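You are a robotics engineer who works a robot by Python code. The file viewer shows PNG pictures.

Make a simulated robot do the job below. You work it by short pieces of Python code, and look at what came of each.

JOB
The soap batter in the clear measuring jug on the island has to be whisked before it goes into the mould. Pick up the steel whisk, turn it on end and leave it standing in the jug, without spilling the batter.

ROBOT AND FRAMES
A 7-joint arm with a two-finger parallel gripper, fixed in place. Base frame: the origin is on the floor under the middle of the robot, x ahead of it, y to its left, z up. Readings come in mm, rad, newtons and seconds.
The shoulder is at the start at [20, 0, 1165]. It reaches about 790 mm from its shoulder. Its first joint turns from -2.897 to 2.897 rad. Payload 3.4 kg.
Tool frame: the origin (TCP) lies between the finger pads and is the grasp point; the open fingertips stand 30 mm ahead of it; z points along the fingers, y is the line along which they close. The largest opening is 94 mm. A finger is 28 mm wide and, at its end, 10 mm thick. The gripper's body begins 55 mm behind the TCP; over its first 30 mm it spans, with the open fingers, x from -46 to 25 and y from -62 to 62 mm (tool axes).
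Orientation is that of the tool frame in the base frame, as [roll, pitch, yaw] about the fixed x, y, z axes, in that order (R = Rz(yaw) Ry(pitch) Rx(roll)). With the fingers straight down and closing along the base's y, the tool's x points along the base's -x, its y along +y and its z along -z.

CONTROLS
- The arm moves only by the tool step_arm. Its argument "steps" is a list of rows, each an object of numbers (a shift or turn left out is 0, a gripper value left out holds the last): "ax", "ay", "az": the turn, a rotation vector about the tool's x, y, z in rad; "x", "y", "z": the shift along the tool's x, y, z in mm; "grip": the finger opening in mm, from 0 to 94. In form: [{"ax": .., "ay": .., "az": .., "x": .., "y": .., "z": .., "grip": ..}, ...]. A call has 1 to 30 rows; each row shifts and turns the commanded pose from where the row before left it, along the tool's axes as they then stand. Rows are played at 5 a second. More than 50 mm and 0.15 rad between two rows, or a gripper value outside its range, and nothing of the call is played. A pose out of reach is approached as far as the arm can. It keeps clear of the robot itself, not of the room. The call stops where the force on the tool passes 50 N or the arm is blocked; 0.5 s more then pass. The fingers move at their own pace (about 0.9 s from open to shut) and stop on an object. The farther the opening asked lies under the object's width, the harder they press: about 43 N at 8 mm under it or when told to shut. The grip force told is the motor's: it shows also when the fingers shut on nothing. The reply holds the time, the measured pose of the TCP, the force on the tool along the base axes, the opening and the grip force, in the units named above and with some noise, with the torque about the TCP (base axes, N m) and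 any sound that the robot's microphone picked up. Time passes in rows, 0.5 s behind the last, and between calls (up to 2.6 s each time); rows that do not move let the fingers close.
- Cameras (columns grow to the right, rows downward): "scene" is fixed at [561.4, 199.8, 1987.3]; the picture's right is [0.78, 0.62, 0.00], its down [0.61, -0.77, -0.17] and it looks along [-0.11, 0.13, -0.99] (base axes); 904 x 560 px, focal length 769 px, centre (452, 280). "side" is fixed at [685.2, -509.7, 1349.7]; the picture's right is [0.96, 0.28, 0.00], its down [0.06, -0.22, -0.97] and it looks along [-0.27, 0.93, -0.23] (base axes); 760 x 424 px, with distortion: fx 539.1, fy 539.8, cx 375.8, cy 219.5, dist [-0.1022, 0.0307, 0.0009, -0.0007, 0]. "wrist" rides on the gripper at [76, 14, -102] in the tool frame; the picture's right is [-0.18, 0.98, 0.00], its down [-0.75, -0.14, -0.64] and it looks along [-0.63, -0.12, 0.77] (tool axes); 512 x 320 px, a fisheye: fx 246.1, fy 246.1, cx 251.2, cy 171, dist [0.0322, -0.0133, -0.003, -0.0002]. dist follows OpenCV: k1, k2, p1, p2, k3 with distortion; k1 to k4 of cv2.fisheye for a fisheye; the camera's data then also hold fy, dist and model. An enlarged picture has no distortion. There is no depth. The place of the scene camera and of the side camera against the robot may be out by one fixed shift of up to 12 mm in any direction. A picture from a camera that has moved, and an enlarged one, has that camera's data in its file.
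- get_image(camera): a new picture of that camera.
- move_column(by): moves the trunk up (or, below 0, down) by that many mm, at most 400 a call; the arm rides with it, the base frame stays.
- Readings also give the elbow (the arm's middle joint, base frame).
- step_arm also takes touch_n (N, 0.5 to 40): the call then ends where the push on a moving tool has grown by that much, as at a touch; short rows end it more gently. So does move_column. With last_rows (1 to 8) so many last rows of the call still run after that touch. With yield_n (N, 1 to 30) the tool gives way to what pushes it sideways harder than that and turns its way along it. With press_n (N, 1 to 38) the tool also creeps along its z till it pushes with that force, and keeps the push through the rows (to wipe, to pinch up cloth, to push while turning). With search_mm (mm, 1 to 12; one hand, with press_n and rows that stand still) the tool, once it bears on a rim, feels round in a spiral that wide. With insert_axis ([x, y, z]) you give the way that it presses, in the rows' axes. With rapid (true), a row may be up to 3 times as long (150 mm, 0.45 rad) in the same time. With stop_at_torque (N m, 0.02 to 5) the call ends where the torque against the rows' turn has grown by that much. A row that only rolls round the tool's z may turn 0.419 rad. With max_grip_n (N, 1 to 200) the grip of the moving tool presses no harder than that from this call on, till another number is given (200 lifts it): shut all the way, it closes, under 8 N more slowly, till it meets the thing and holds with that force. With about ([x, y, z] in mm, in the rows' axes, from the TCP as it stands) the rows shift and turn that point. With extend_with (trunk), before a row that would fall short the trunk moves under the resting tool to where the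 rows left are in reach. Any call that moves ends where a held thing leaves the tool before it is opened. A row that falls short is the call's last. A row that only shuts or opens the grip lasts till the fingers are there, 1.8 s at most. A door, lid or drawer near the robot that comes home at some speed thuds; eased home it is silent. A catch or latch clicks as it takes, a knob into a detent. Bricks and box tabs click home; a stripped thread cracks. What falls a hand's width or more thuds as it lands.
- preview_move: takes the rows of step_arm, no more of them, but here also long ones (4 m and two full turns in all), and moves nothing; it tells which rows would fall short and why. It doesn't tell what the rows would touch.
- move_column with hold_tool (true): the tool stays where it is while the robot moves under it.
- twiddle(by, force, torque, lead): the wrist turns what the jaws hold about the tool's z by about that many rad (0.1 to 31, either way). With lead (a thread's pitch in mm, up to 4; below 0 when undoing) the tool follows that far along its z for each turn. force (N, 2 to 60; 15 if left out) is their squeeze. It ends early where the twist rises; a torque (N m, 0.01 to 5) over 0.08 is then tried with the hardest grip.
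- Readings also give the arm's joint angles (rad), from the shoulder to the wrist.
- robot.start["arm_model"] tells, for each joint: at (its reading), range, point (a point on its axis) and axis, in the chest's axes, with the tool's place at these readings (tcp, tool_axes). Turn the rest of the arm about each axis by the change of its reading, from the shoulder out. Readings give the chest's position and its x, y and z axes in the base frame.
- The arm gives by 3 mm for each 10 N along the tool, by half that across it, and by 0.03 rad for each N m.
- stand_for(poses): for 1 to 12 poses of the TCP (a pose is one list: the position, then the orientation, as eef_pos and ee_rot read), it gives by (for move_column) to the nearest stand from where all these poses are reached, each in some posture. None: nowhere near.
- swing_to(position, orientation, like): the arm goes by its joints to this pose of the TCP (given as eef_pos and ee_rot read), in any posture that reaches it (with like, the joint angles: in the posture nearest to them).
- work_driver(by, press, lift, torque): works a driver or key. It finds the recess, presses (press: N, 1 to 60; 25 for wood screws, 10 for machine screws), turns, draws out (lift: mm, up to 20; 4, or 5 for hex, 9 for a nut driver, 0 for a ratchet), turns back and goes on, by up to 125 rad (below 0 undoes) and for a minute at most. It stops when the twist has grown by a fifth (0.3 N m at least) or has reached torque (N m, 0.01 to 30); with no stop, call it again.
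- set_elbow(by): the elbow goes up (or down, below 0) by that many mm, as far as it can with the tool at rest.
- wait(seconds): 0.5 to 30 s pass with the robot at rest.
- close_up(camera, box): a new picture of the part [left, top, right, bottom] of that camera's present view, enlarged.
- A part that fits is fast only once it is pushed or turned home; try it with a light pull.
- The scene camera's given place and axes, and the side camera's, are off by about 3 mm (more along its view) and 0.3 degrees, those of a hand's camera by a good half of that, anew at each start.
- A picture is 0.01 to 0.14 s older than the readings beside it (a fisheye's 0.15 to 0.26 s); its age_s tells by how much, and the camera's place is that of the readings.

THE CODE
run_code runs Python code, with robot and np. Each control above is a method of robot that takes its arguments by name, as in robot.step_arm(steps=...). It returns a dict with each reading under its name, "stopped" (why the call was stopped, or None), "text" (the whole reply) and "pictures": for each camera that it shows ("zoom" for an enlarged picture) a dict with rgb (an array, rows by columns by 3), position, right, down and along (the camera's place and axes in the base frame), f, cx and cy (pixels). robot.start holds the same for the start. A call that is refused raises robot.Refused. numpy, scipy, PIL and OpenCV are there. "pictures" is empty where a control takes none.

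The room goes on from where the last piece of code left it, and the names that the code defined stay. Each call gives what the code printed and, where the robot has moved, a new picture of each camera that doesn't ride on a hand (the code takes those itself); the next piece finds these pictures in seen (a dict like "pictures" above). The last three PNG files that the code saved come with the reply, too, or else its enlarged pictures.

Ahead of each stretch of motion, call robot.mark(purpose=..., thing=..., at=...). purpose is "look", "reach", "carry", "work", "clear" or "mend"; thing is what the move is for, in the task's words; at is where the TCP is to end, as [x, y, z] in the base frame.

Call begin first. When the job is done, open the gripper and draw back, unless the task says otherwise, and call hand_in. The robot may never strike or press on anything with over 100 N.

Request:
begin()

```text
The code runs in /workdir/runs/start0.
time: 0.0
eef_pos: [339.8, -40.2, 1377.9]
ee_rot: [3.141, -0.003, -3.141]
force: [0.2, 0.2, -0.4]
wrist_torque: [0.0, -0.01, -0.03]
gripper_width: 94.2
grip_force: 0.0
joint angles: [0.223, 0.157, 0.105, 1.127, -0.058, 1.859, -0.066]
elbow: [101.2, -15.4, 1478.8]
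trunk travel left (down, up): [-284.0, 101.0]
chest position: [1.4, 1.2, 1163.1]
chest axes: [[1.0, 0.0004, -0.0011], [-0.0004, 1.0, -0.0006], [0.0011, 0.0006, 1.0]]
at 0 s; pictures: scene, side
```

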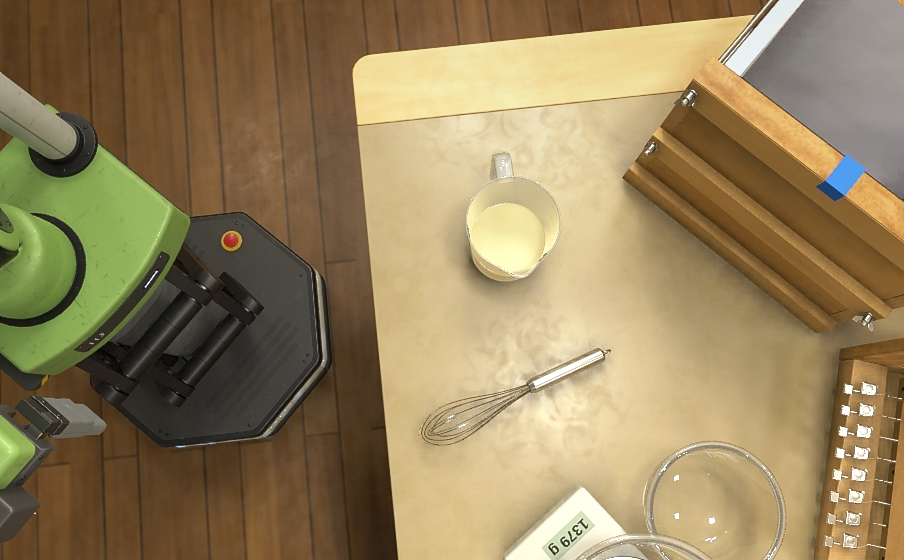

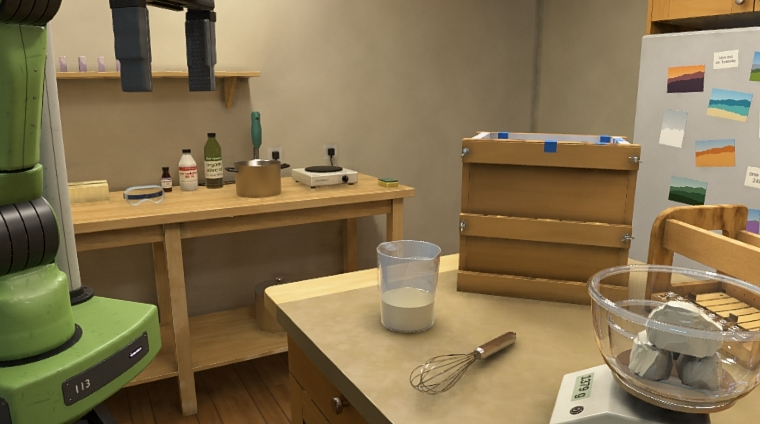

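```python
print(robot.start.keys())
print(robot.start['arm_model'])
for k,v in robot.start['pictures'].items():
    print(k,{a:b for a,b in v.items() if a!='rgb'})
from PIL import Image
z1=robot.close_up(camera='scene',box=[400,320,640,470])
z2=robot.close_up(camera='side',box=[390,310,540,410])
z3=robot.close_up(camera='scene',box=[430,140,610,300])
for z in (z1,z2,z3):
    print(z['text'])
    for k,v in z['pictures'].items():
        print(k,v['rgb'].shape,{a:b for a,b in v.items() if a!='rgb'})
```

```text
dict_keys(['stopped', 'text', 'time', 'eef_pos', 'ee_rot', 'force', 'wrist_torque', 'gripper_width', 'grip_force', 'joint angles', 'elbow', 'trunk travel left (down, up)', 'chest position', 'chest axes', 'pictures', 'arm_model'])
{'at': [0.2241, 0.1576, 0.10489, 1.12696, -0.05742, 1.85843, -0.06597], 'range': [[-2.86234, 2.86234], [-1.46608, 2.05949], [-2.56563, 2.56563], [0.03491, 2.56563], [-1.46608, 1.46608], [-2.00713, 2.00713], [-3.00197, 3.00197]], 'point': [[18.9, -0.6, -153.5], [18.8, -0.7, 0.8], [33.5, -4.1, 96.2], [101.5, -16.1, 313.4], [268.0, -37.8, 399.1], [336.6, -42.3, 419.5], [336.7, -42.2, 349.5]], 'axis': [[0.001, 0.0006, -1.0], [0.2223, 0.975, 0.0008], [0.152, -0.0355, 0.9877], [0.1203, 0.9926, 0.0171], [0.284, -0.0179, -0.9587], [0.0655, 0.9979, 0.0008], [0.001, 0.0007, -1.0]], 'slides': [False, False, False, False, False, False, False], 'tcp': [336.9, -42.1, 214.5], 'tool_axes': [[-1.0, -0.0004, -0.001], [-0.0004, 1.0, 0.0007], [0.001, 0.0007, -1.0]]}
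scene {'position': array([ 561.4,  199.8, 1987.3]), 'right': array([0.7819, 0.6234, 0.    ]), 'down': array([ 0.6142, -0.7704, -0.1712]), 'along': array([-0.1067,  0.1338, -0.9852]), 'f': 769.3, 'cx': 452.0, 'cy': 280.0, 'age_s': 0.026}
wrist {'position': array([ 262.8,  -25.9, 1479. ]), 'right': array([ 0.1831,  0.9831, -0.0016]), 'down': array([ 0.7538, -0.1393,  0.6422]), 'along': array([ 0.6312, -0.1188, -0.7665]), 'f': 246.1, 'cx': 251.2, 'cy': 171.0, 'fy': 246.1, 'dist': array([ 0.0322, -0.0133, -0.003 , -0.0002]), 'model': 'fisheye', 'age_s': 0.237}
side {'position': array([ 685.2, -509.7, 1349.7]), 'right': array([0.9598, 0.2808, 0.    ]), 'down': array([ 0.0647, -0.2212, -0.9731]), 'along': array([-0.2733,  0.9339, -0.2305]), 'f': 539.1, 'cx': 375.8, 'cy': 219.5, 'fy': 539.8, 'dist': array([-0.1022,  0.0307,  0.0009, -0.0007,  0.    ]), 'model': 'radial', 'age_s': 0.037}
3.73 times; it has an f, cx and cy of its own
zoom (560, 904, 3) {'position': array([ 561.4,  199.8, 1987.3]), 'right': array([0.7819, 0.6234, 0.    ]), 'down': array([ 0.6142, -0.7704, -0.1712]), 'along': array([-0.1067,  0.1338, -0.9852]), 'f': 2872.0, 'cx': 198.1, 'cy': -149.3, 'age_s': 0.026}
4.07 times; it has an f, cx and cy of its own
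zoom (422, 760, 3) {'position': array([ 685.2, -509.7, 1349.7]), 'right': array([0.9598, 0.2808, 0.    ]), 'down': array([ 0.0647, -0.2212, -0.9731]), 'along': array([-0.2733,  0.9339, -0.2305]), 'f': 2192.6, 'cx': 9.6, 'cy': -368.7, 'age_s': 0.037}
3.50 times; it has an f, cx and cy of its own
zoom (560, 904, 3) {'position': array([ 561.4,  199.8, 1987.3]), 'right': array([0.7819, 0.6234, 0.    ]), 'down': array([ 0.6142, -0.7704, -0.1712]), 'along': array([-0.1067,  0.1338, -0.9852]), 'f': 2692.5, 'cx': 214.0, 'cy': 490.0, 'age_s': 0.026}
at 0 s; pictures: 002_zoom.png, 003_zoom.png, 004_zoom.png
```

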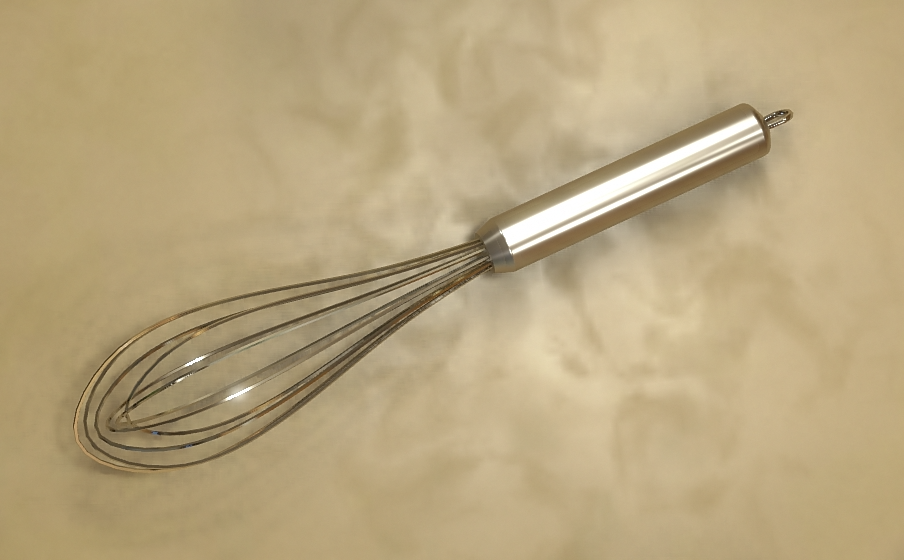

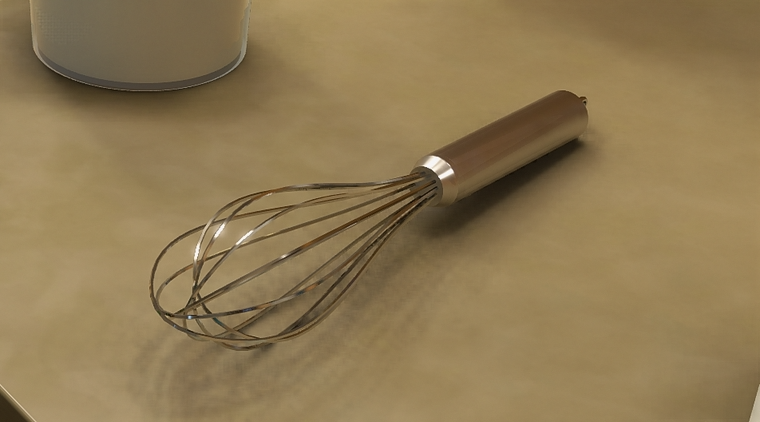

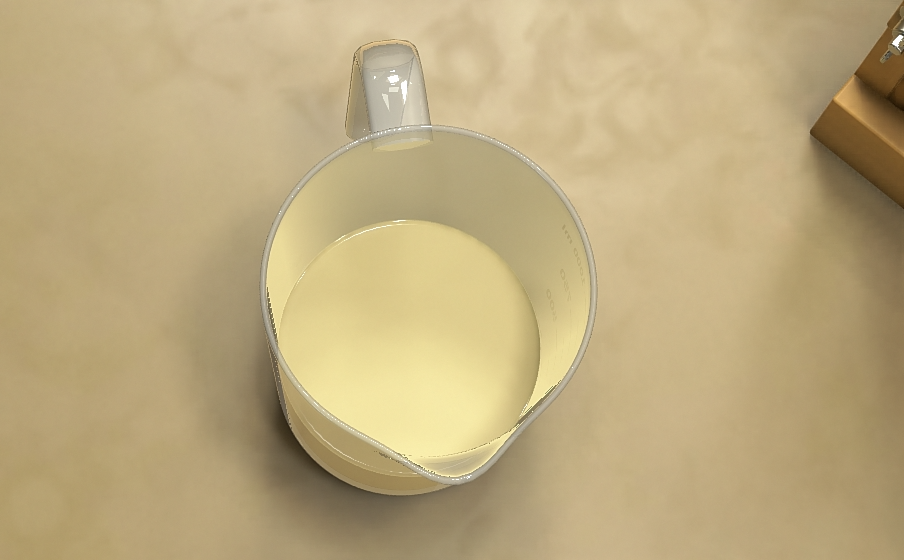

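```python
z4=robot.close_up(camera='side',box=[340,230,480,340])
print({a:b for a,b in z4['pictures']['zoom'].items() if a!='rgb'})
Image.fromarray(z4['pictures']['zoom']['rgb']).save('a.png')
w=robot.get_image(camera='wrist')
Image.fromarray(w['pictures']['wrist']['rgb']).resize((1024,640)).save('b.png')
```

```text
{'position': array([ 685.2, -509.7, 1349.7]), 'right': array([0.9598, 0.2808, 0.    ]), 'down': array([ 0.0647, -0.2212, -0.9731]), 'along': array([-0.2733,  0.9339, -0.2305]), 'f': 2049.8, 'cx': 248.3, 'cy': -40.1, 'age_s': 0.037}
at 0 s; pictures: a.png, b.png
```

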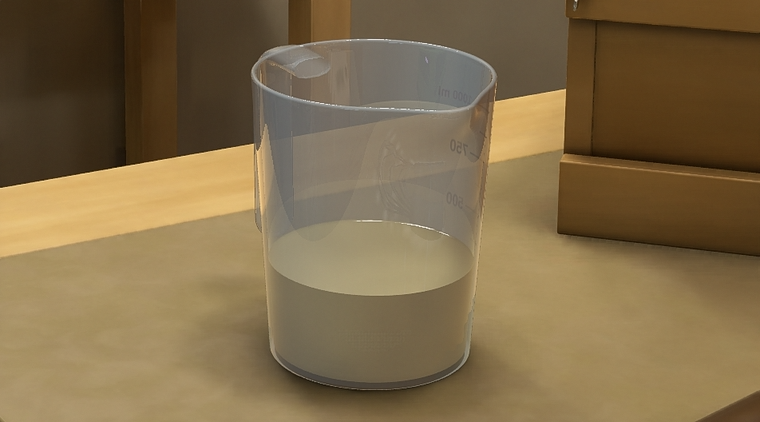

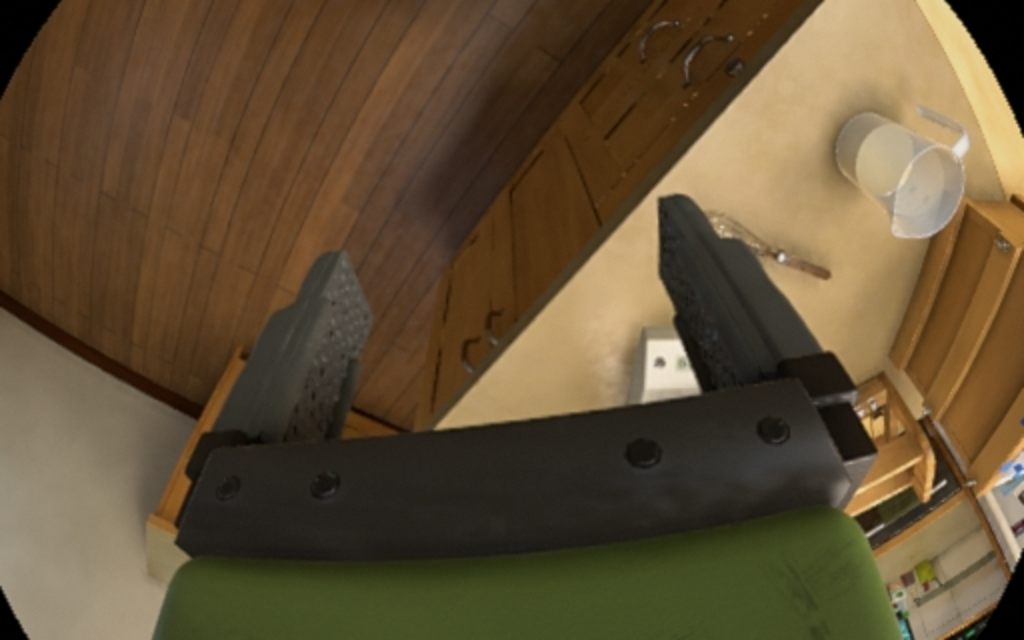

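```python
from scipy.spatial.transform import Rotation as Ro
from scipy.optimize import least_squares
import cv2
def ray(c,u,v):
    if 'dist' in c:
        K=np.array([[c['f'],0,c['cx']],[0,c.get('fy',c['f']),c['cy']],[0,0,1.]])
        p=np.array([[[u,v]]],float)
        if c['model']=='fisheye': x,y=cv2.fisheye.undistortPoints(p,K,np.array(c['dist'],float))[0,0]
        else: x,y=cv2.undistortPoints(p,K,np.array(c['dist'],float))[0,0]
    else: x,y=(u-c['cx'])/c['f'],(v-c['cy'])/c['f']
    d=x*c['right']+y*c['down']+c['along']
    return np.array(c['position'],float),d/np.linalg.norm(d)
def proj(c,P):
    P=np.atleast_2d(P)-c['position']
    X=np.stack([P@c['right'],P@c['down'],P@c['along']],1)
    if 'dist' in c:
        K=np.array([[c['f'],0,c['cx']],[0,c.get('fy',c['f']),c['cy']],[0,0,1.]])
        if c['model']=='fisheye': return cv2.fisheye.projectPoints(X[None],np.zeros(3),np.zeros(3),K,np.array(c['dist'],float))[0][0]
        return cv2.projectPoints(X,np.zeros(3),np.zeros(3),K,np.array(c['dist'],float))[0][:,0]
    return np.stack([c['cx']+c['f']*X[:,0]/X[:,2],c['cy']+c['f']*X[:,1]/X[:,2]],1)
def tri(*rs):
    A=np.zeros((3,3));b=np.zeros(3)
    for o,d in rs:
        M=np.eye(3)-np.outer(d,d);A+=M;b+=M@o
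    P=np.linalg.solve(A,b)
    return P,[round(float(np.linalg.norm(np.cross(P-o,d))),1) for o,d in rs]
def onz(c,u,v,z):
    o,d=ray(c,u,v);return o+d*(z-o[2])/d[2]
np.set_printoptions(precision=3,suppress=True)
c1,c2,c3,c4=[z['pictures']['zoom'] for z in (z1,z2,z3,z4)]
for n,a,b in [('front',(485,250),(427,186)),('rear',(760,128),(572,113)),('ring',(792,115),(586,100)),('tip',(116,423),(190,316))]:
    print(n,tri(ray(c1,*a),ray(c2,*b)))
# mould corner
print('mould',tri(ray(c3,811,131),ray(c4,560,162)),tri(ray(c3,811,133),ray(c4,557,233)))
# jug rim
rim3=[(262,270),(275,220),(310,172),(360,140),(420,126),(480,136),(540,172),(580,225),(596,285),(588,340),(570,375),(268,320)]
rim4=[(252,74),(262,86),(300,100),(350,108),(400,111),(496,76),(480,58),(440,45),(380,39),(320,42)]
def circ(p,n=720):
    t=np.linspace(0,2*np.pi,n);return np.stack([p[0]+p[3]*np.cos(t),p[1]+p[3]*np.sin(t),np.full(n,p[2])],1)
def fit(obs,p0):
    def r(p):
        out=[]
        for c,pts in obs:
            q=proj(c,circ(p,3000))
            for pt in pts: out.append(np.min(np.linalg.norm(q-np.array(pt),axis=1)))
        return out
    s=least_squares(r,p0,diff_step=1e-4);return s.x,np.round(s.fun,1)
print('rim',fit([(c3,rim3),(c4,rim4)],[470,420,1050,55]))
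bot3=[(300,443),(330,472),(370,490),(405,495),(440,490)]
bot4=[(271,352),(290,373),(330,386),(370,390),(410,387),(450,374),(469,352)]
print('bot',fit([(c3,bot3),(c4,bot4)],[470,420,900,48]))
liq3=[(280,335),(300,272),(350,233),(410,220),(470,238),(520,282),(540,345),(525,405)]
liq4=[(268,258),(300,285),(370,295),(440,286),(474,258),(440,231),(370,220),(300,231)]
print('liq',fit([(c3,liq3),(c4,liq4)],[470,420,950,48]))
```

```text
front (array([620.848, 292.265, 939.204]), [0.4, 0.4])
rear (array([672.863, 390.957, 931.687]), [0.2, 0.2])
ring (array([678.599, 401.707, 933.599]), [0.2, 0.2])
tip (array([554.108, 161.357, 945.889]), [0.5, 0.5])
mould (array([545.277, 595.163, 971.952]), [0.1, 0.1]) (array([543.874, 613.552, 922.506]), [1.2, 1.2])
rim (array([ 475.254,  428.607, 1065.967,   58.747]), array([0.2, 0.7, 0.2, 0.5, 0.4, 0.8, 1.6, 0.6, 1.2, 0.9, 0.5, 3.4, 3. ,
       1.4, 0.1, 0.3, 2.4, 0.8, 0.9, 1.6, 1.4, 1.3]))
bot (array([ 168.147, 1489.752,  -40.662,  969.756]), array([ 4.6,  8.9,  9.6,  1.4, 15.3, 17.5,  3.7, 16.1, 18.3, 12.5,  4.4,
       28.5]))
liq (array([474.809, 428.739, 970.636,  50.577]), array([2.3, 1.3, 0.5, 0.1, 1.8, 0.6, 1.4, 0.4, 2.5, 1.7, 0.8, 1.6, 0.2,
       0.4, 0.4, 1. ]))
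at 0 s; pictures: none, as the robot has not moved
```

```python
print('bot',fit([(c3,bot3),(c4,bot4)],[475,428,922,48]))
am=robot.start['arm_model']
AT=np.array(am['at']);RG=np.array(am['range']);PT=np.array(am['point']);AX=np.array(am['axis']);AX/=np.linalg.norm(AX,axis=1)[:,None]
T0=np.array(am['tcp']);R0=np.array(am['tool_axes']).T
CH=np.array(robot.start['chest position']);CA=np.array(robot.start['chest axes']).T
def fk(q,dz=0,full=False):
    R=np.eye(3);t=np.zeros(3);pts=[];axs=[]
    for i in range(7):
        pts.append(R@PT[i]+t);axs.append(R@AX[i])
        Ri=Ro.from_rotvec(AX[i]*(q[i]-AT[i])).as_matrix()
        t=t+R@(PT[i]-Ri@PT[i]);R=R@Ri
    o=CH+np.array([0,0,dz])
    p=o+CA@(R@T0+t);Rt=CA@R@R0
    if full: return p,Rt,np.array([o+CA@x for x in pts]),np.array([CA@a for a in axs])
    return p,Rt
print(fk(robot.start['joint angles']))
for q4 in [0.035,0.1,0.2,0.3,0.4,0.5,0.6]:
    q=np.array([0,1.0,0,q4,0,0,0]);p,R,P,A=fk(q,full=True);print(q4,np.linalg.norm(P[5]-P[1]),np.linalg.norm(p-P[1]))
print(fk(np.zeros(7),full=True))
F=np.array([620.8,292.3,939.2]);B=np.array([672.9,391.0,931.7]);TIP=np.array([554.1,161.4,945.9])
U=(B-TIP)/np.linalg.norm(B-TIP);print(U,np.linalg.norm(B-F),np.linalg.norm(F-TIP))
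uh=np.array([U[0],U[1],0]);uh/=np.linalg.norm(uh);V=np.array([uh[1],-uh[0],0]);Z=np.array([0,0,1.]);N=np.cross(V,U);print(V,N)
def graspR(t,phi,sg=1):
    t,phi=np.radians([t,phi])
    a=-N*np.cos(phi)+V*np.sin(phi)
    z=a*np.cos(t)+U*np.sin(t)
    x=sg*(-U*np.cos(t)+a*np.sin(t))
    return np.stack([x,np.cross(z,x),z],1)
def pose(p,R): return [float(x) for x in p]+[float(x) for x in Ro.from_matrix(R).as_euler('xyz')]
for s in (25,50):
  for t,phi in [(0,0),(20,0),(40,0),(50,0),(0,30),(10,30),(20,30),(30,30),(20,20),(30,20),(0,45),(10,45)]:
    R=graspR(t,phi);p=F+U*s-R[:,2]*20
    r=robot.stand_for(poses=[pose(p,R)]);print(s,t,phi,r['text'])
```

```text
bot (array([474.394, 429.082, 921.881,  50.126]), array([1. , 0.7, 0.5, 0.8, 2. , 0.3, 1.3, 0.4, 0.1, 0.6, 1.3, 0.9]))
(array([ 338.356,  -40.211, 1377.437]), array([[-1.   , -0.003, -0.   ],
       [-0.003,  1.   , -0.   ],
       [ 0.   , -0.   , -1.   ]]))
0.035 580.0476569390735 785.0206188013248
0.1 581.6588209851025 786.4285883259606
0.2 582.952324886308 787.0237581024335
0.3 582.8065376111076 785.7137261446433
0.4 581.2218370024602 782.502077918265
0.5 578.2023303015869 777.3976120651624
0.6 573.7558478873193 770.4143391025411
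(array([  20.093,    0.585, 1947.81 ]), array([[ 1., -0.,  0.],
       [ 0.,  1.,  0.],
       [-0., -0.,  1.]]), array([[  20.131,    0.515, 1009.58 ],
       [  20.201,    0.52 , 1163.88 ],
       [  20.221,    0.55 , 1260.466],
       [  54.644,    0.551, 1485.763],
       [  20.171,    0.504, 1671.099],
       [  20.182,    0.526, 1742.809],
       [  20.156,    0.579, 1812.809]]), array([[-0.,  0., -1.],
       [-0.,  1., -0.],
       [ 0., -0.,  1.],
       [-0.,  1., -0.],
       [ 1.,  0., -0.],
       [-0.,  1., -0.],
       [ 0.,  0.,  1.]]))
[ 0.459  0.887 -0.055] 111.85861611874161 147.06661755816646
[ 0.888 -0.46   0.   ] [0.025 0.049 0.998]
25 0 0 by: None
25 20 0 by: None
25 40 0 by: None
25 50 0 by: None
25 0 30 by: None
25 10 30 by: None
25 20 30 by: None
25 30 30 by: 0.0
25 20 20 by: None
25 30 20 by: None
25 0 45 by: None
25 10 45 by: None
50 0 0 by: None
50 20 0 by: None
50 40 0 by: None
50 50 0 by: None
50 0 30 by: None
50 10 30 by: None
50 20 30 by: None
50 30 30 by: None
50 20 20 by: None
50 30 20 by: None
50 0 45 by: None
50 10 45 by: None
at 0 s; pictures: scene, side
```

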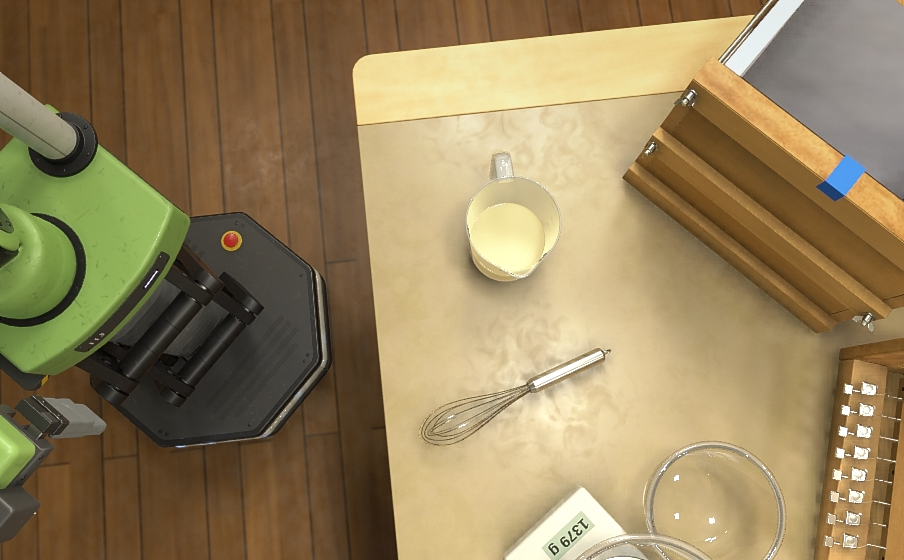

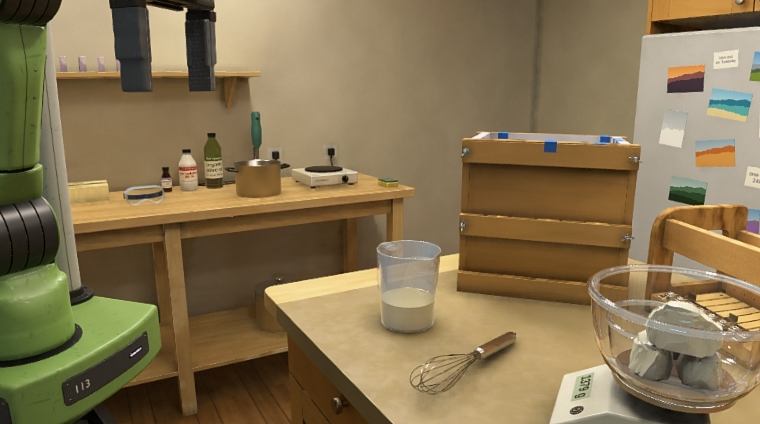

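```python
z5=robot.close_up(camera='side',box=[90,0,250,105])
z6=robot.close_up(camera='scene',box=[0,370,180,560])
c5,c6=z5['pictures']['zoom'],z6['pictures']['zoom']
for c in (c5,c6): print({a:b for a,b in c.items() if a!='rgb'})
S0=robot.start['pictures']['scene'];D0=robot.start['pictures']['side']
for p in [(353,70),(358,124),(378,350),(397,555),(582,487),(505,555),(643,500),(623,178),(822,332)]:
    print(p,onz(S0,*p,921))
```

```text
{'position': array([ 685.2, -509.7, 1349.7]), 'right': array([0.96 , 0.281, 0.   ]), 'down': array([ 0.065, -0.221, -0.973]), 'along': array([-0.273,  0.934, -0.231]), 'f': 2001.4, 'cx': 1169.3, 'cy': 850.5, 'age_s': 0.037}
{'position': array([ 561.4,  199.8, 1987.3]), 'right': array([0.782, 0.623, 0.   ]), 'down': array([ 0.614, -0.77 , -0.171]), 'along': array([-0.107,  0.134, -0.985]), 'f': 2267.4, 'cx': 1332.2, 'cy': -265.3, 'age_s': 0.026}
(353, 70) [135.339 499.62  921.   ]
(358, 124) [194.793 439.708 921.   ]
(378, 350) [427.124 203.779 921.   ]
(397, 555) [619.439  10.097 921.   ]
(582, 487) [758.574 232.731 921.   ]
(505, 555) [731.296  99.279 921.   ]
(643, 500) [832.65  270.183 921.   ]
(623, 178) [545.519 614.704 921.   ]
(822, 332) [893.961 607.969 921.   ]
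at 0 s; pictures: 032_zoom.png, 033_zoom.png
```

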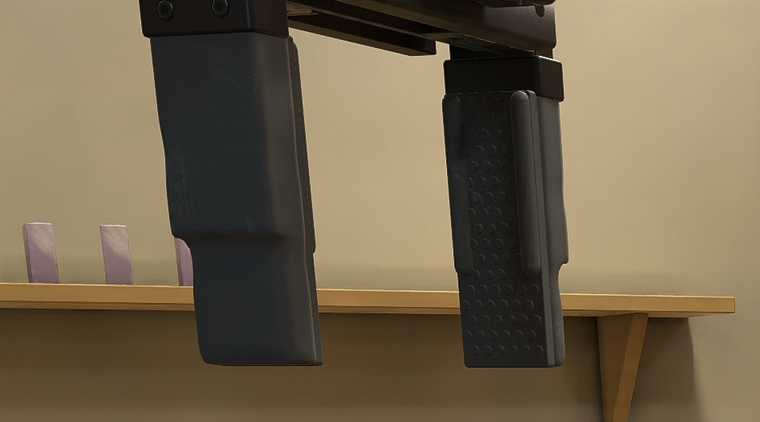

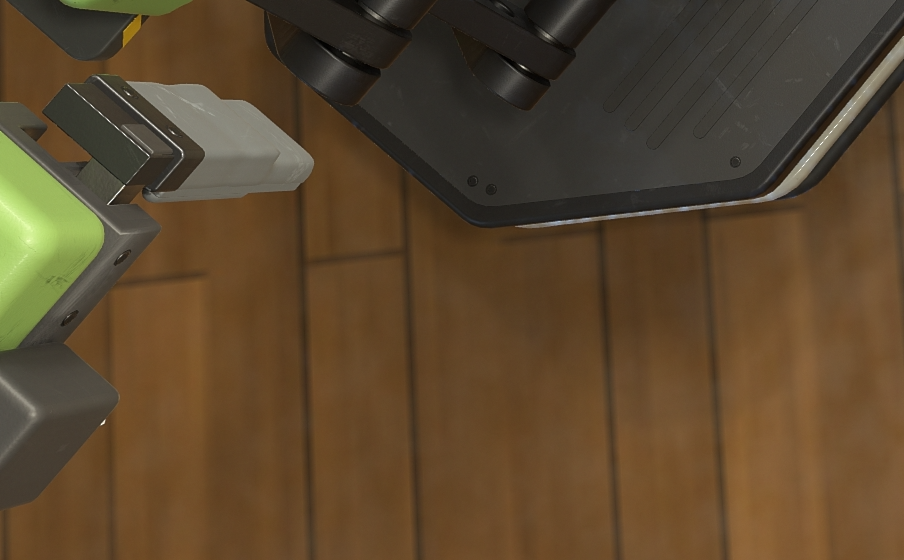

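```python
def cur(r): return np.array(r['eef_pos'],float),Ro.from_euler('xyz',r['ee_rot']).as_matrix()
p0,Rs=cur(robot.start)
def box_edges(lo,hi):
    import itertools
    C=[np.array(c) for c in itertools.product(*zip(lo,hi))]
    return [(C[i],C[j]) for i in range(8) for j in range(i+1,8) if np.sum(C[i]!=C[j])==1]
def overlay(c,p,R,w,shift=np.zeros(3),k=2):
    im=cv2.resize(np.ascontiguousarray(c['rgb']),None,fx=k,fy=k,interpolation=cv2.INTER_CUBIC)
    im=(255*(im/255.)**0.7).astype(np.uint8)
    for sg in (1,-1):
        for a,b in box_edges([-14,sg*w/2,0],[14,sg*(w/2+10),30]):
            q=proj(c,np.array([p+R@a-shift,p+R@b-shift]))*k
            cv2.line(im,tuple(int(round(x)) for x in q[0]),tuple(int(round(x)) for x in q[1]),(255,0,0),1)
    return im
Image.fromarray(overlay(c5,p0,Rs,94)).save('a.png');Image.fromarray(overlay(c6,p0,Rs,94,k=3)[100:800,:1100]).save('b.png')
for sg in (1,-1):
  for x in (14,-14):
    for y in (47,57):
        P=p0+Rs@np.array([x,sg*y,30]);print(x,sg*y,proj(c5,P),proj(c6,P))
```

```text
14 47 [[480.277 382.621]] [[234.466 143.192]]
14 57 [[500.677 382.503]] [[259.187 114.608]]
-14 47 [[564.941 383.001]] [[308.676 207.352]]
-14 57 [[584.251 382.875]] [[333.354 178.5  ]]
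14 -47 [[250.752 383.95 ]] [[ -3.138 417.921]]
14 -57 [[221.434 384.12 ]] [[-28.984 447.805]]
-14 -47 [[347.121 384.42 ]] [[ 71.463 484.689]]
-14 -57 [[319.223 384.602]] [[ 45.657 514.861]]
at 0 s; pictures: a.png, b.png
```

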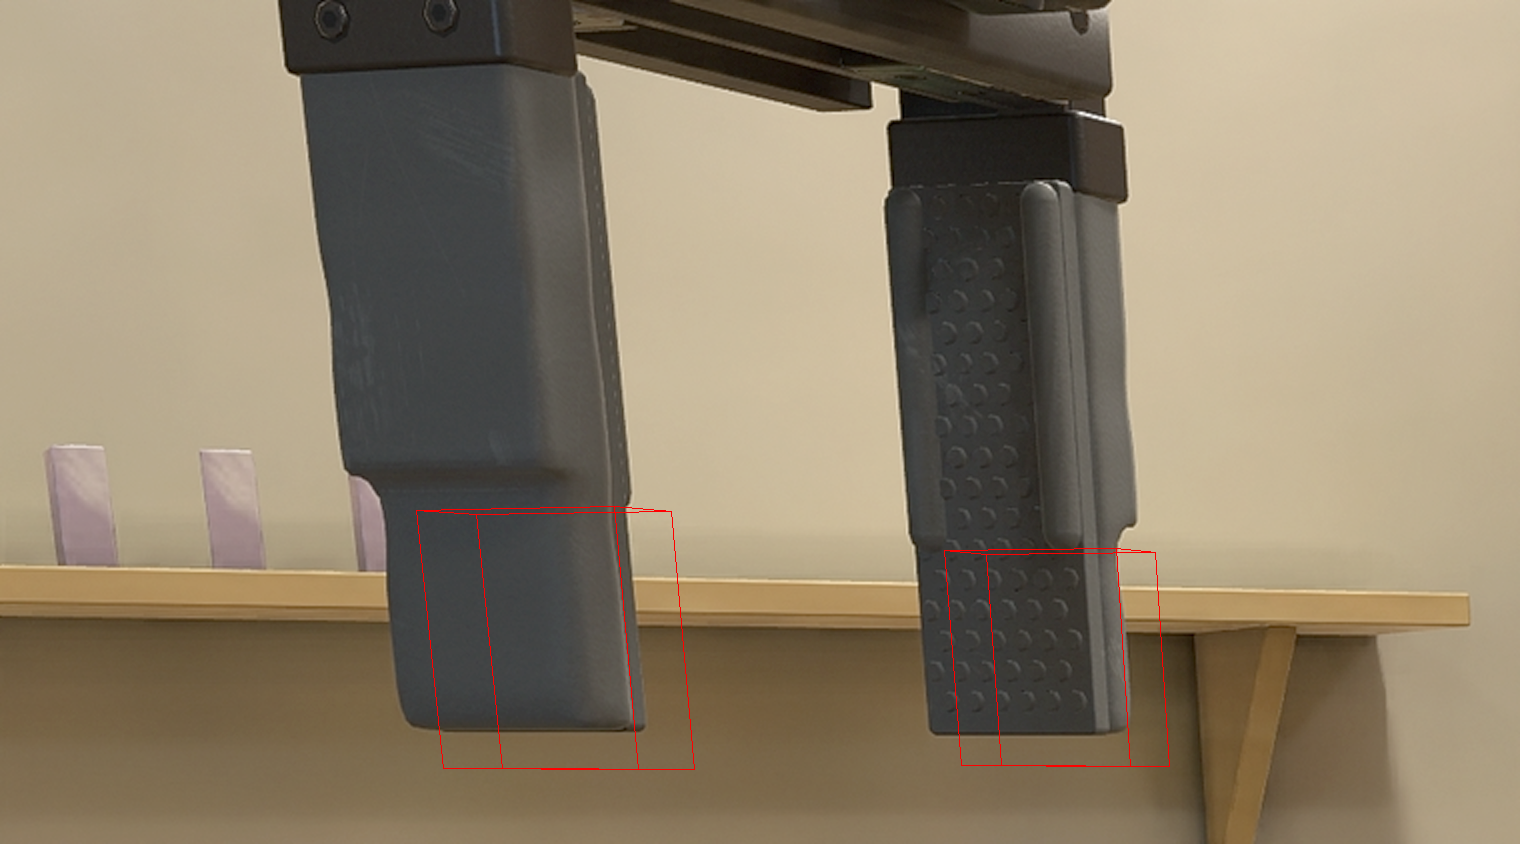

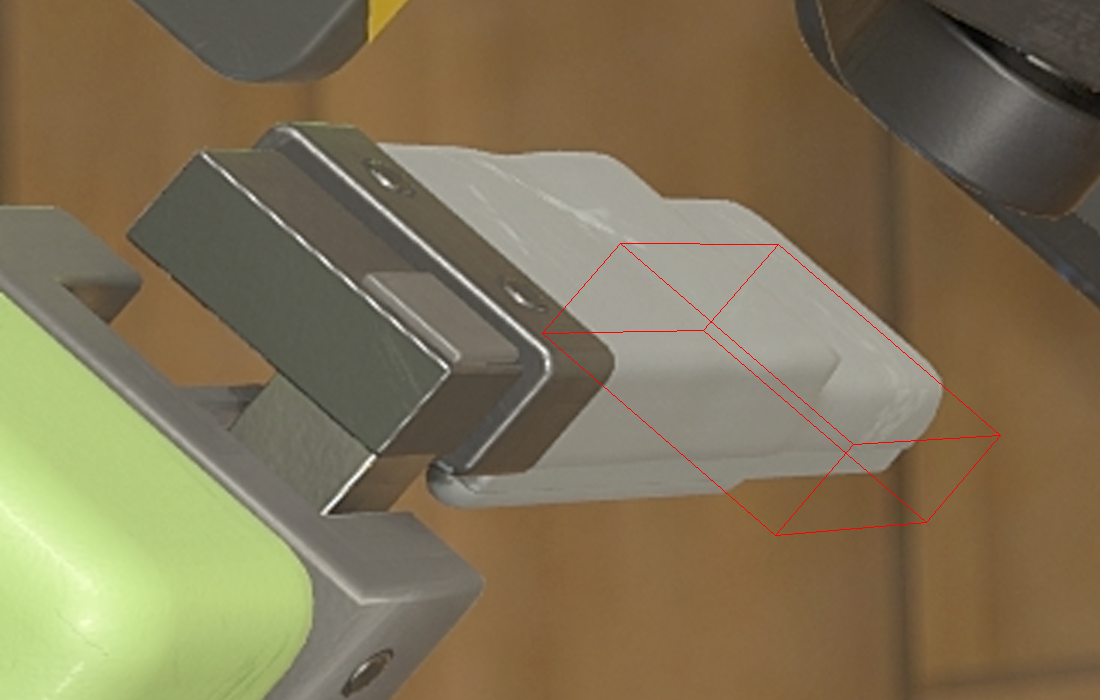

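```python
P,e=tri(ray(c5,547.5,367),ray(c6,295.5,190.5));SH=p0+Rs@np.array([-14,47,30])-P;print(SH,e)
def rows_between(pa,Ra,pb,Rb,n):
    rv=Ro.from_matrix(Ra.T@Rb).as_rotvec()/n;rows=[];R=Ra.copy()
    for i in range(n):
        d=R.T@(pb-pa)/n
        rows.append(dict(x=float(d[0]),y=float(d[1]),z=float(d[2]),ax=float(rv[0]),ay=float(rv[1]),az=float(rv[2])))
        R=R@Ro.from_rotvec(rv).as_matrix()
    return rows
SHO=np.array([20.2,0.5,1163.9])
for sg in (1,-1):
  for s,t,phi in [(25,22,25),(25,25,25),(25,28,25),(25,32,25),(20,40,15),(20,40,5),(20,35,15)]:
    R=graspR(t,phi,sg);p=F+SH+U*s-R[:,2]*27
    wr=p-R[:,2]*205-SHO
    r=robot.preview_move(steps=rows_between(p0,Rs,p,R,20))
    print(sg,s,t,phi,'wrist',round(np.linalg.norm(wr)),round(np.hypot(*wr[:2])),r['text'])
```

```text
[ 5.451 -1.648 -4.066] [0.9, 0.9]
1 25 22 25 wrist 579 578 every row is in reach
1 25 25 25 wrist 571 569 every row is in reach
1 25 28 25 wrist 563 562 every row is in reach
1 25 32 25 wrist 554 552 every row is in reach
1 20 40 15 wrist 552 550 every row is in reach
1 20 40 5 wrist 572 571 every row is in reach
1 20 35 15 wrist 562 561 every row is in reach
-1 25 22 25 wrist 579 578 every row is in reach
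-1 25 25 25 wrist 571 569 every row is in reach
-1 25 28 25 wrist 563 562 every row is in reach
-1 25 32 25 wrist 554 552 every row is in reach
-1 20 40 15 wrist 552 550 every row is in reach
-1 20 40 5 wrist 572 571 every row is in reach
-1 20 35 15 wrist 562 561 every row is in reach
at 0 s; pictures: scene, side
```

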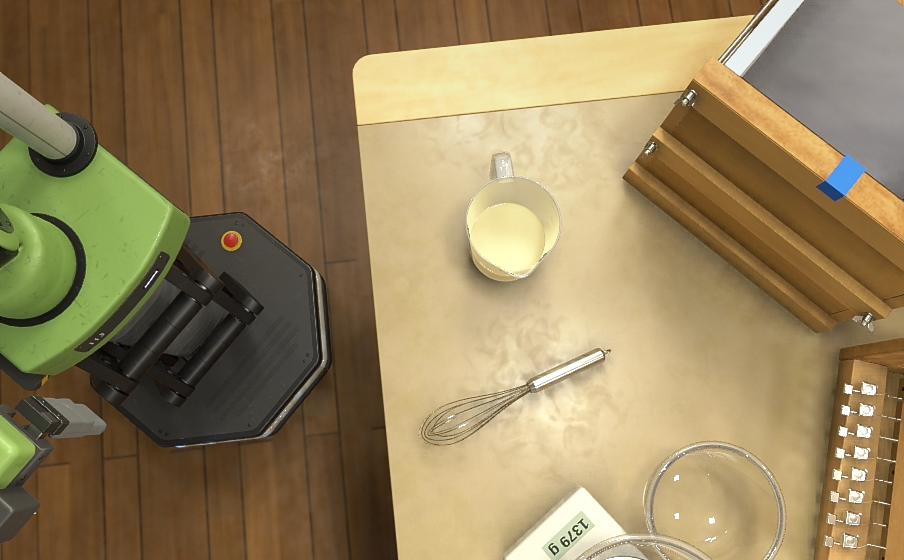

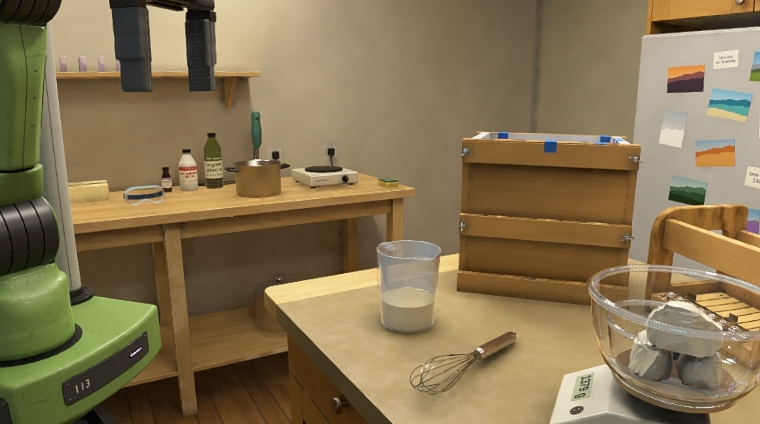

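```python
def rotz(a): return Ro.from_euler('z',a,degrees=True).as_matrix()
def slerp(Ra,Rb,s): return Ra@Ro.from_rotvec(Ro.from_matrix(Ra.T@Rb).as_rotvec()*s).as_matrix()
def ss(x,a=0,b=1):
    x=np.clip((x-a)/(b-a),0,1);return x*x*(3-2*x)
def bez(Ps,s):
    Ps=[np.array(p,float) for p in Ps]
    while len(Ps)>1: Ps=[a*(1-s)+b*s for a,b in zip(Ps[:-1],Ps[1:])]
    return Ps[0]
def to_rows(p,R,poses):
    rows=[]
    for ps in poses:
        d=R.T@(ps[0]-p);rv=Ro.from_matrix(R.T@ps[1]).as_rotvec()
        row=dict(x=float(d[0]),y=float(d[1]),z=float(d[2]),ax=float(rv[0]),ay=float(rv[1]),az=float(rv[2]))
        if len(ps)>2 and ps[2] is not None: row['grip']=float(ps[2])
        rows.append(row);p,R=ps[0],ps[1]
    return rows
def stats(rows): return len(rows),round(max(np.linalg.norm([r['x'],r['y'],r['z']]) for r in rows),1),round(max(np.linalg.norm([r['ax'],r['ay'],r['az']]) for r in rows),3)
def lowest(p,R,w): return min((p+R@np.array([x,sg*y,30]))[2] for x in (-14,14) for sg in (1,-1) for y in (w/2,w/2+10))
TZ=921+SH[2]
Fw=F+SH;Fw[2]=938.2+SH[2]
JC=np.array([474.8,428.8,0])+SH;JC[2]=TZ
R1=graspR(31,16);G1=Fw+U*22;P1=G1-R1[:,2]*28
print('TZ',TZ,'P1',P1,'low',lowest(P1,R1,32)-TZ,lowest(P1,R1,22)-TZ,'wrist',np.linalg.norm(P1-205*R1[:,2]-SHO))
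a1=-N*np.cos(np.radians(16))+V*np.sin(np.radians(16))
Ppre=P1-a1*30-R1[:,2]*20
n=18
appr=[(bez([p0,p0+np.array([110,150,-40]),Ppre-a1*90-R1[:,2]*60,Ppre],ss(i/n)),slerp(Rs,R1,ss(i/n,0,0.92)),32 if i>=6 else None) for i in range(1,n+1)]
rows=to_rows(p0,Rs,appr);print(stats(rows),robot.preview_move(steps=rows)['text'])
# coarse preview of the whole plan
PSI=49
G2=np.array([541,277,(Fw+U*60)[2]]);U2=rotz(PSI)@U;F2=G2-U2*60
R1b=rotz(PSI)@R1;P1b=F2+U2*22-R1b[:,2]*28
R2=rotz(PSI)@graspR(3,5);P2=G2-R2[:,2]*21
print('P2',P2,lowest(P2,R2,36)-TZ,np.linalg.norm(P2-205*R2[:,2]-SHO))
def upR(head,t=3):
    a=np.array([np.cos(np.radians(head)),np.sin(np.radians(head)),0]);t=np.radians(t)
    z=a*np.cos(t)+Z*np.sin(t);x=-Z*np.cos(t)+a*np.sin(t);return np.stack([x,np.cross(z,x),z],1)
for head in (45,60,75,90):
    R3=upR(head);P3=JC+Z*(3+217)-R3[:,2]*21
    way=[(appr[5][0],appr[5][1]),(appr[8][0],appr[8][1]),(appr[11][0],appr[11][1]),(Ppre,R1),(P1,R1),((P1+P1b)/2+Z*15,slerp(R1,R1b,.5)),(P1b,R1b),((P1b+P2)/2,slerp(R1b,R2,.5)),(P2,R2)]
    for s in np.linspace(0,1,11)[1:]:
        way.append((bez([P2,P2+Z*150-np.array([20,10,0]),P3+Z*220+np.array([0,-100,0]),P3+Z*170],s),slerp(R2,R3,ss(s,0.1,1))))
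    way+=[(P3+Z*80,R3),(P3,R3)]
    print(head,robot.preview_move(steps=to_rows(p0,Rs,way))['text'])
```

```text
TZ 916.9336318819 P1 [624.434 301.537 956.754] low 0.8730524746316632 2.249164796445484 wrist 570.068102186321
(18, np.float64(54.5), np.float64(0.116)) every row is in reach
P2 [539.283 276.371 951.763] 2.468710604580451 570.2161878782705
45 every row is in reach
60 every row is in reach
75 every row is in reach
90 every row is in reach
at 0 s; pictures: scene, side
```

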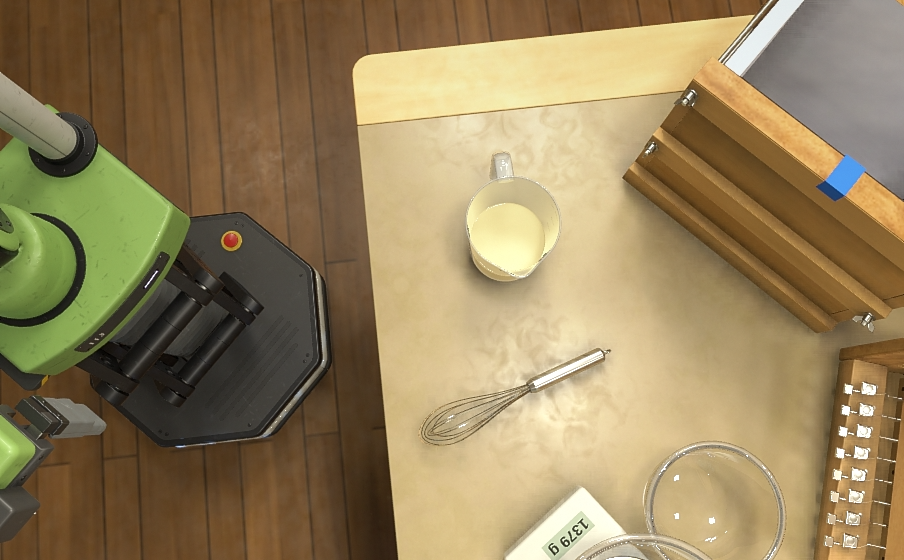

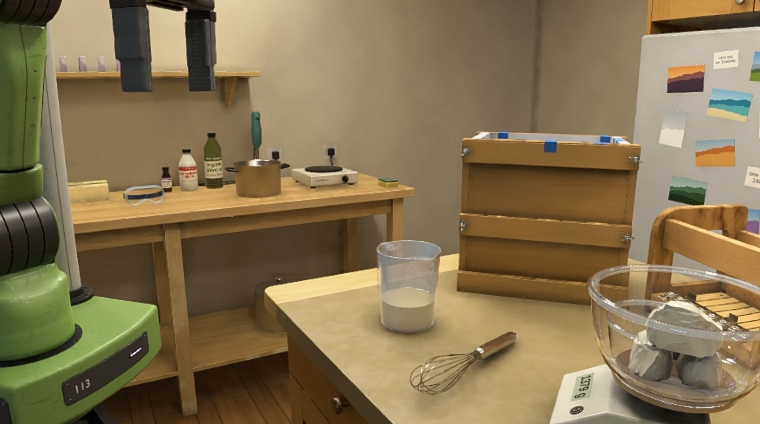

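```python
n=21
appr=[(bez([p0,p0+np.array([110,150,-40]),Ppre-a1*90-R1[:,2]*60,Ppre],ss(i/n)),slerp(Rs,R1,ss(i/n,0,0.92)),33 if i>=6 else None) for i in range(1,n+1)]
CMD=[p0,Rs]
def go(poses,**kw):
    global CMD,last
    rows=to_rows(CMD[0],CMD[1],poses);print(stats(rows))
    r=robot.step_arm(steps=rows,**kw);last=r;print(r['text'])
    p,R=cur(r)
    print('err',p-poses[-1][0],Ro.from_matrix(poses[-1][1].T@R).as_rotvec())
    CMD=[p,R] if r['stopped'] else [poses[-1][0],poses[-1][1]]
    return r
robot.mark(purpose='reach',thing='steel whisk',at=[float(x) for x in P1])
r=go(appr)
def zoom_at(cam,P,hw,hh):
    c=S0 if cam=='scene' else D0
    u,v=proj(c,np.array(P)-SH)[0]
    H,W=c['rgb'].shape[:2]
    u=min(max(u,hw),W-hw);v=min(max(v,hh),H-hh)
    return robot.close_up(camera=cam,box=[int(u-hw),int(v-hh),int(u+hw),int(v+hh)])['pictures']['zoom']
p,R=cur(r)
cw=robot.get_image(camera='wrist')['pictures']['wrist']
cs=zoom_at('side',G1+Z*25-U*30,85,47);cc=zoom_at('scene',G1+Z*15,80,50)
Image.fromarray(overlay(cw,p,R,r['gripper_width'],k=2)).save('a.png')
Image.fromarray(overlay(cs,p,R,r['gripper_width'],SH)).save('b.png')
Image.fromarray(overlay(cc,p,R,r['gripper_width'],SH,k=1)).save('c.png')
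```

```text
(21, np.float64(46.6), np.float64(0.1))
time: 5.2
eef_pos: [609.6, 298.2, 1002.9]
ee_rot: [-2.831, 0.462, -1.894]
force: [-0.3, -0.4, -0.5]
wrist_torque: [0.02, -0.02, 0.0]
gripper_width: 32.5
grip_force: 0.1
joint angles: [-0.473, 1.161, -0.204, 0.867, -0.328, 0.534, -0.478]
elbow: [296.0, 134.6, 1263.9]
joints allow a turn about the tool's z of: [4.887, -3.316]
trunk travel left (down, up): [-284.0, 101.0]
chest position: [2.8, 0.9, 1163.5]
chest axes: [[1.0, 0.0, -0.0019], [0.0, 1.0, -0.0016], [0.0019, 0.0016, 1.0]]
err [ 0.291 -2.381  0.332] [0.    0.003 0.004]
at 5 s; pictures: scene, side, a.png, b.png, c.png
```

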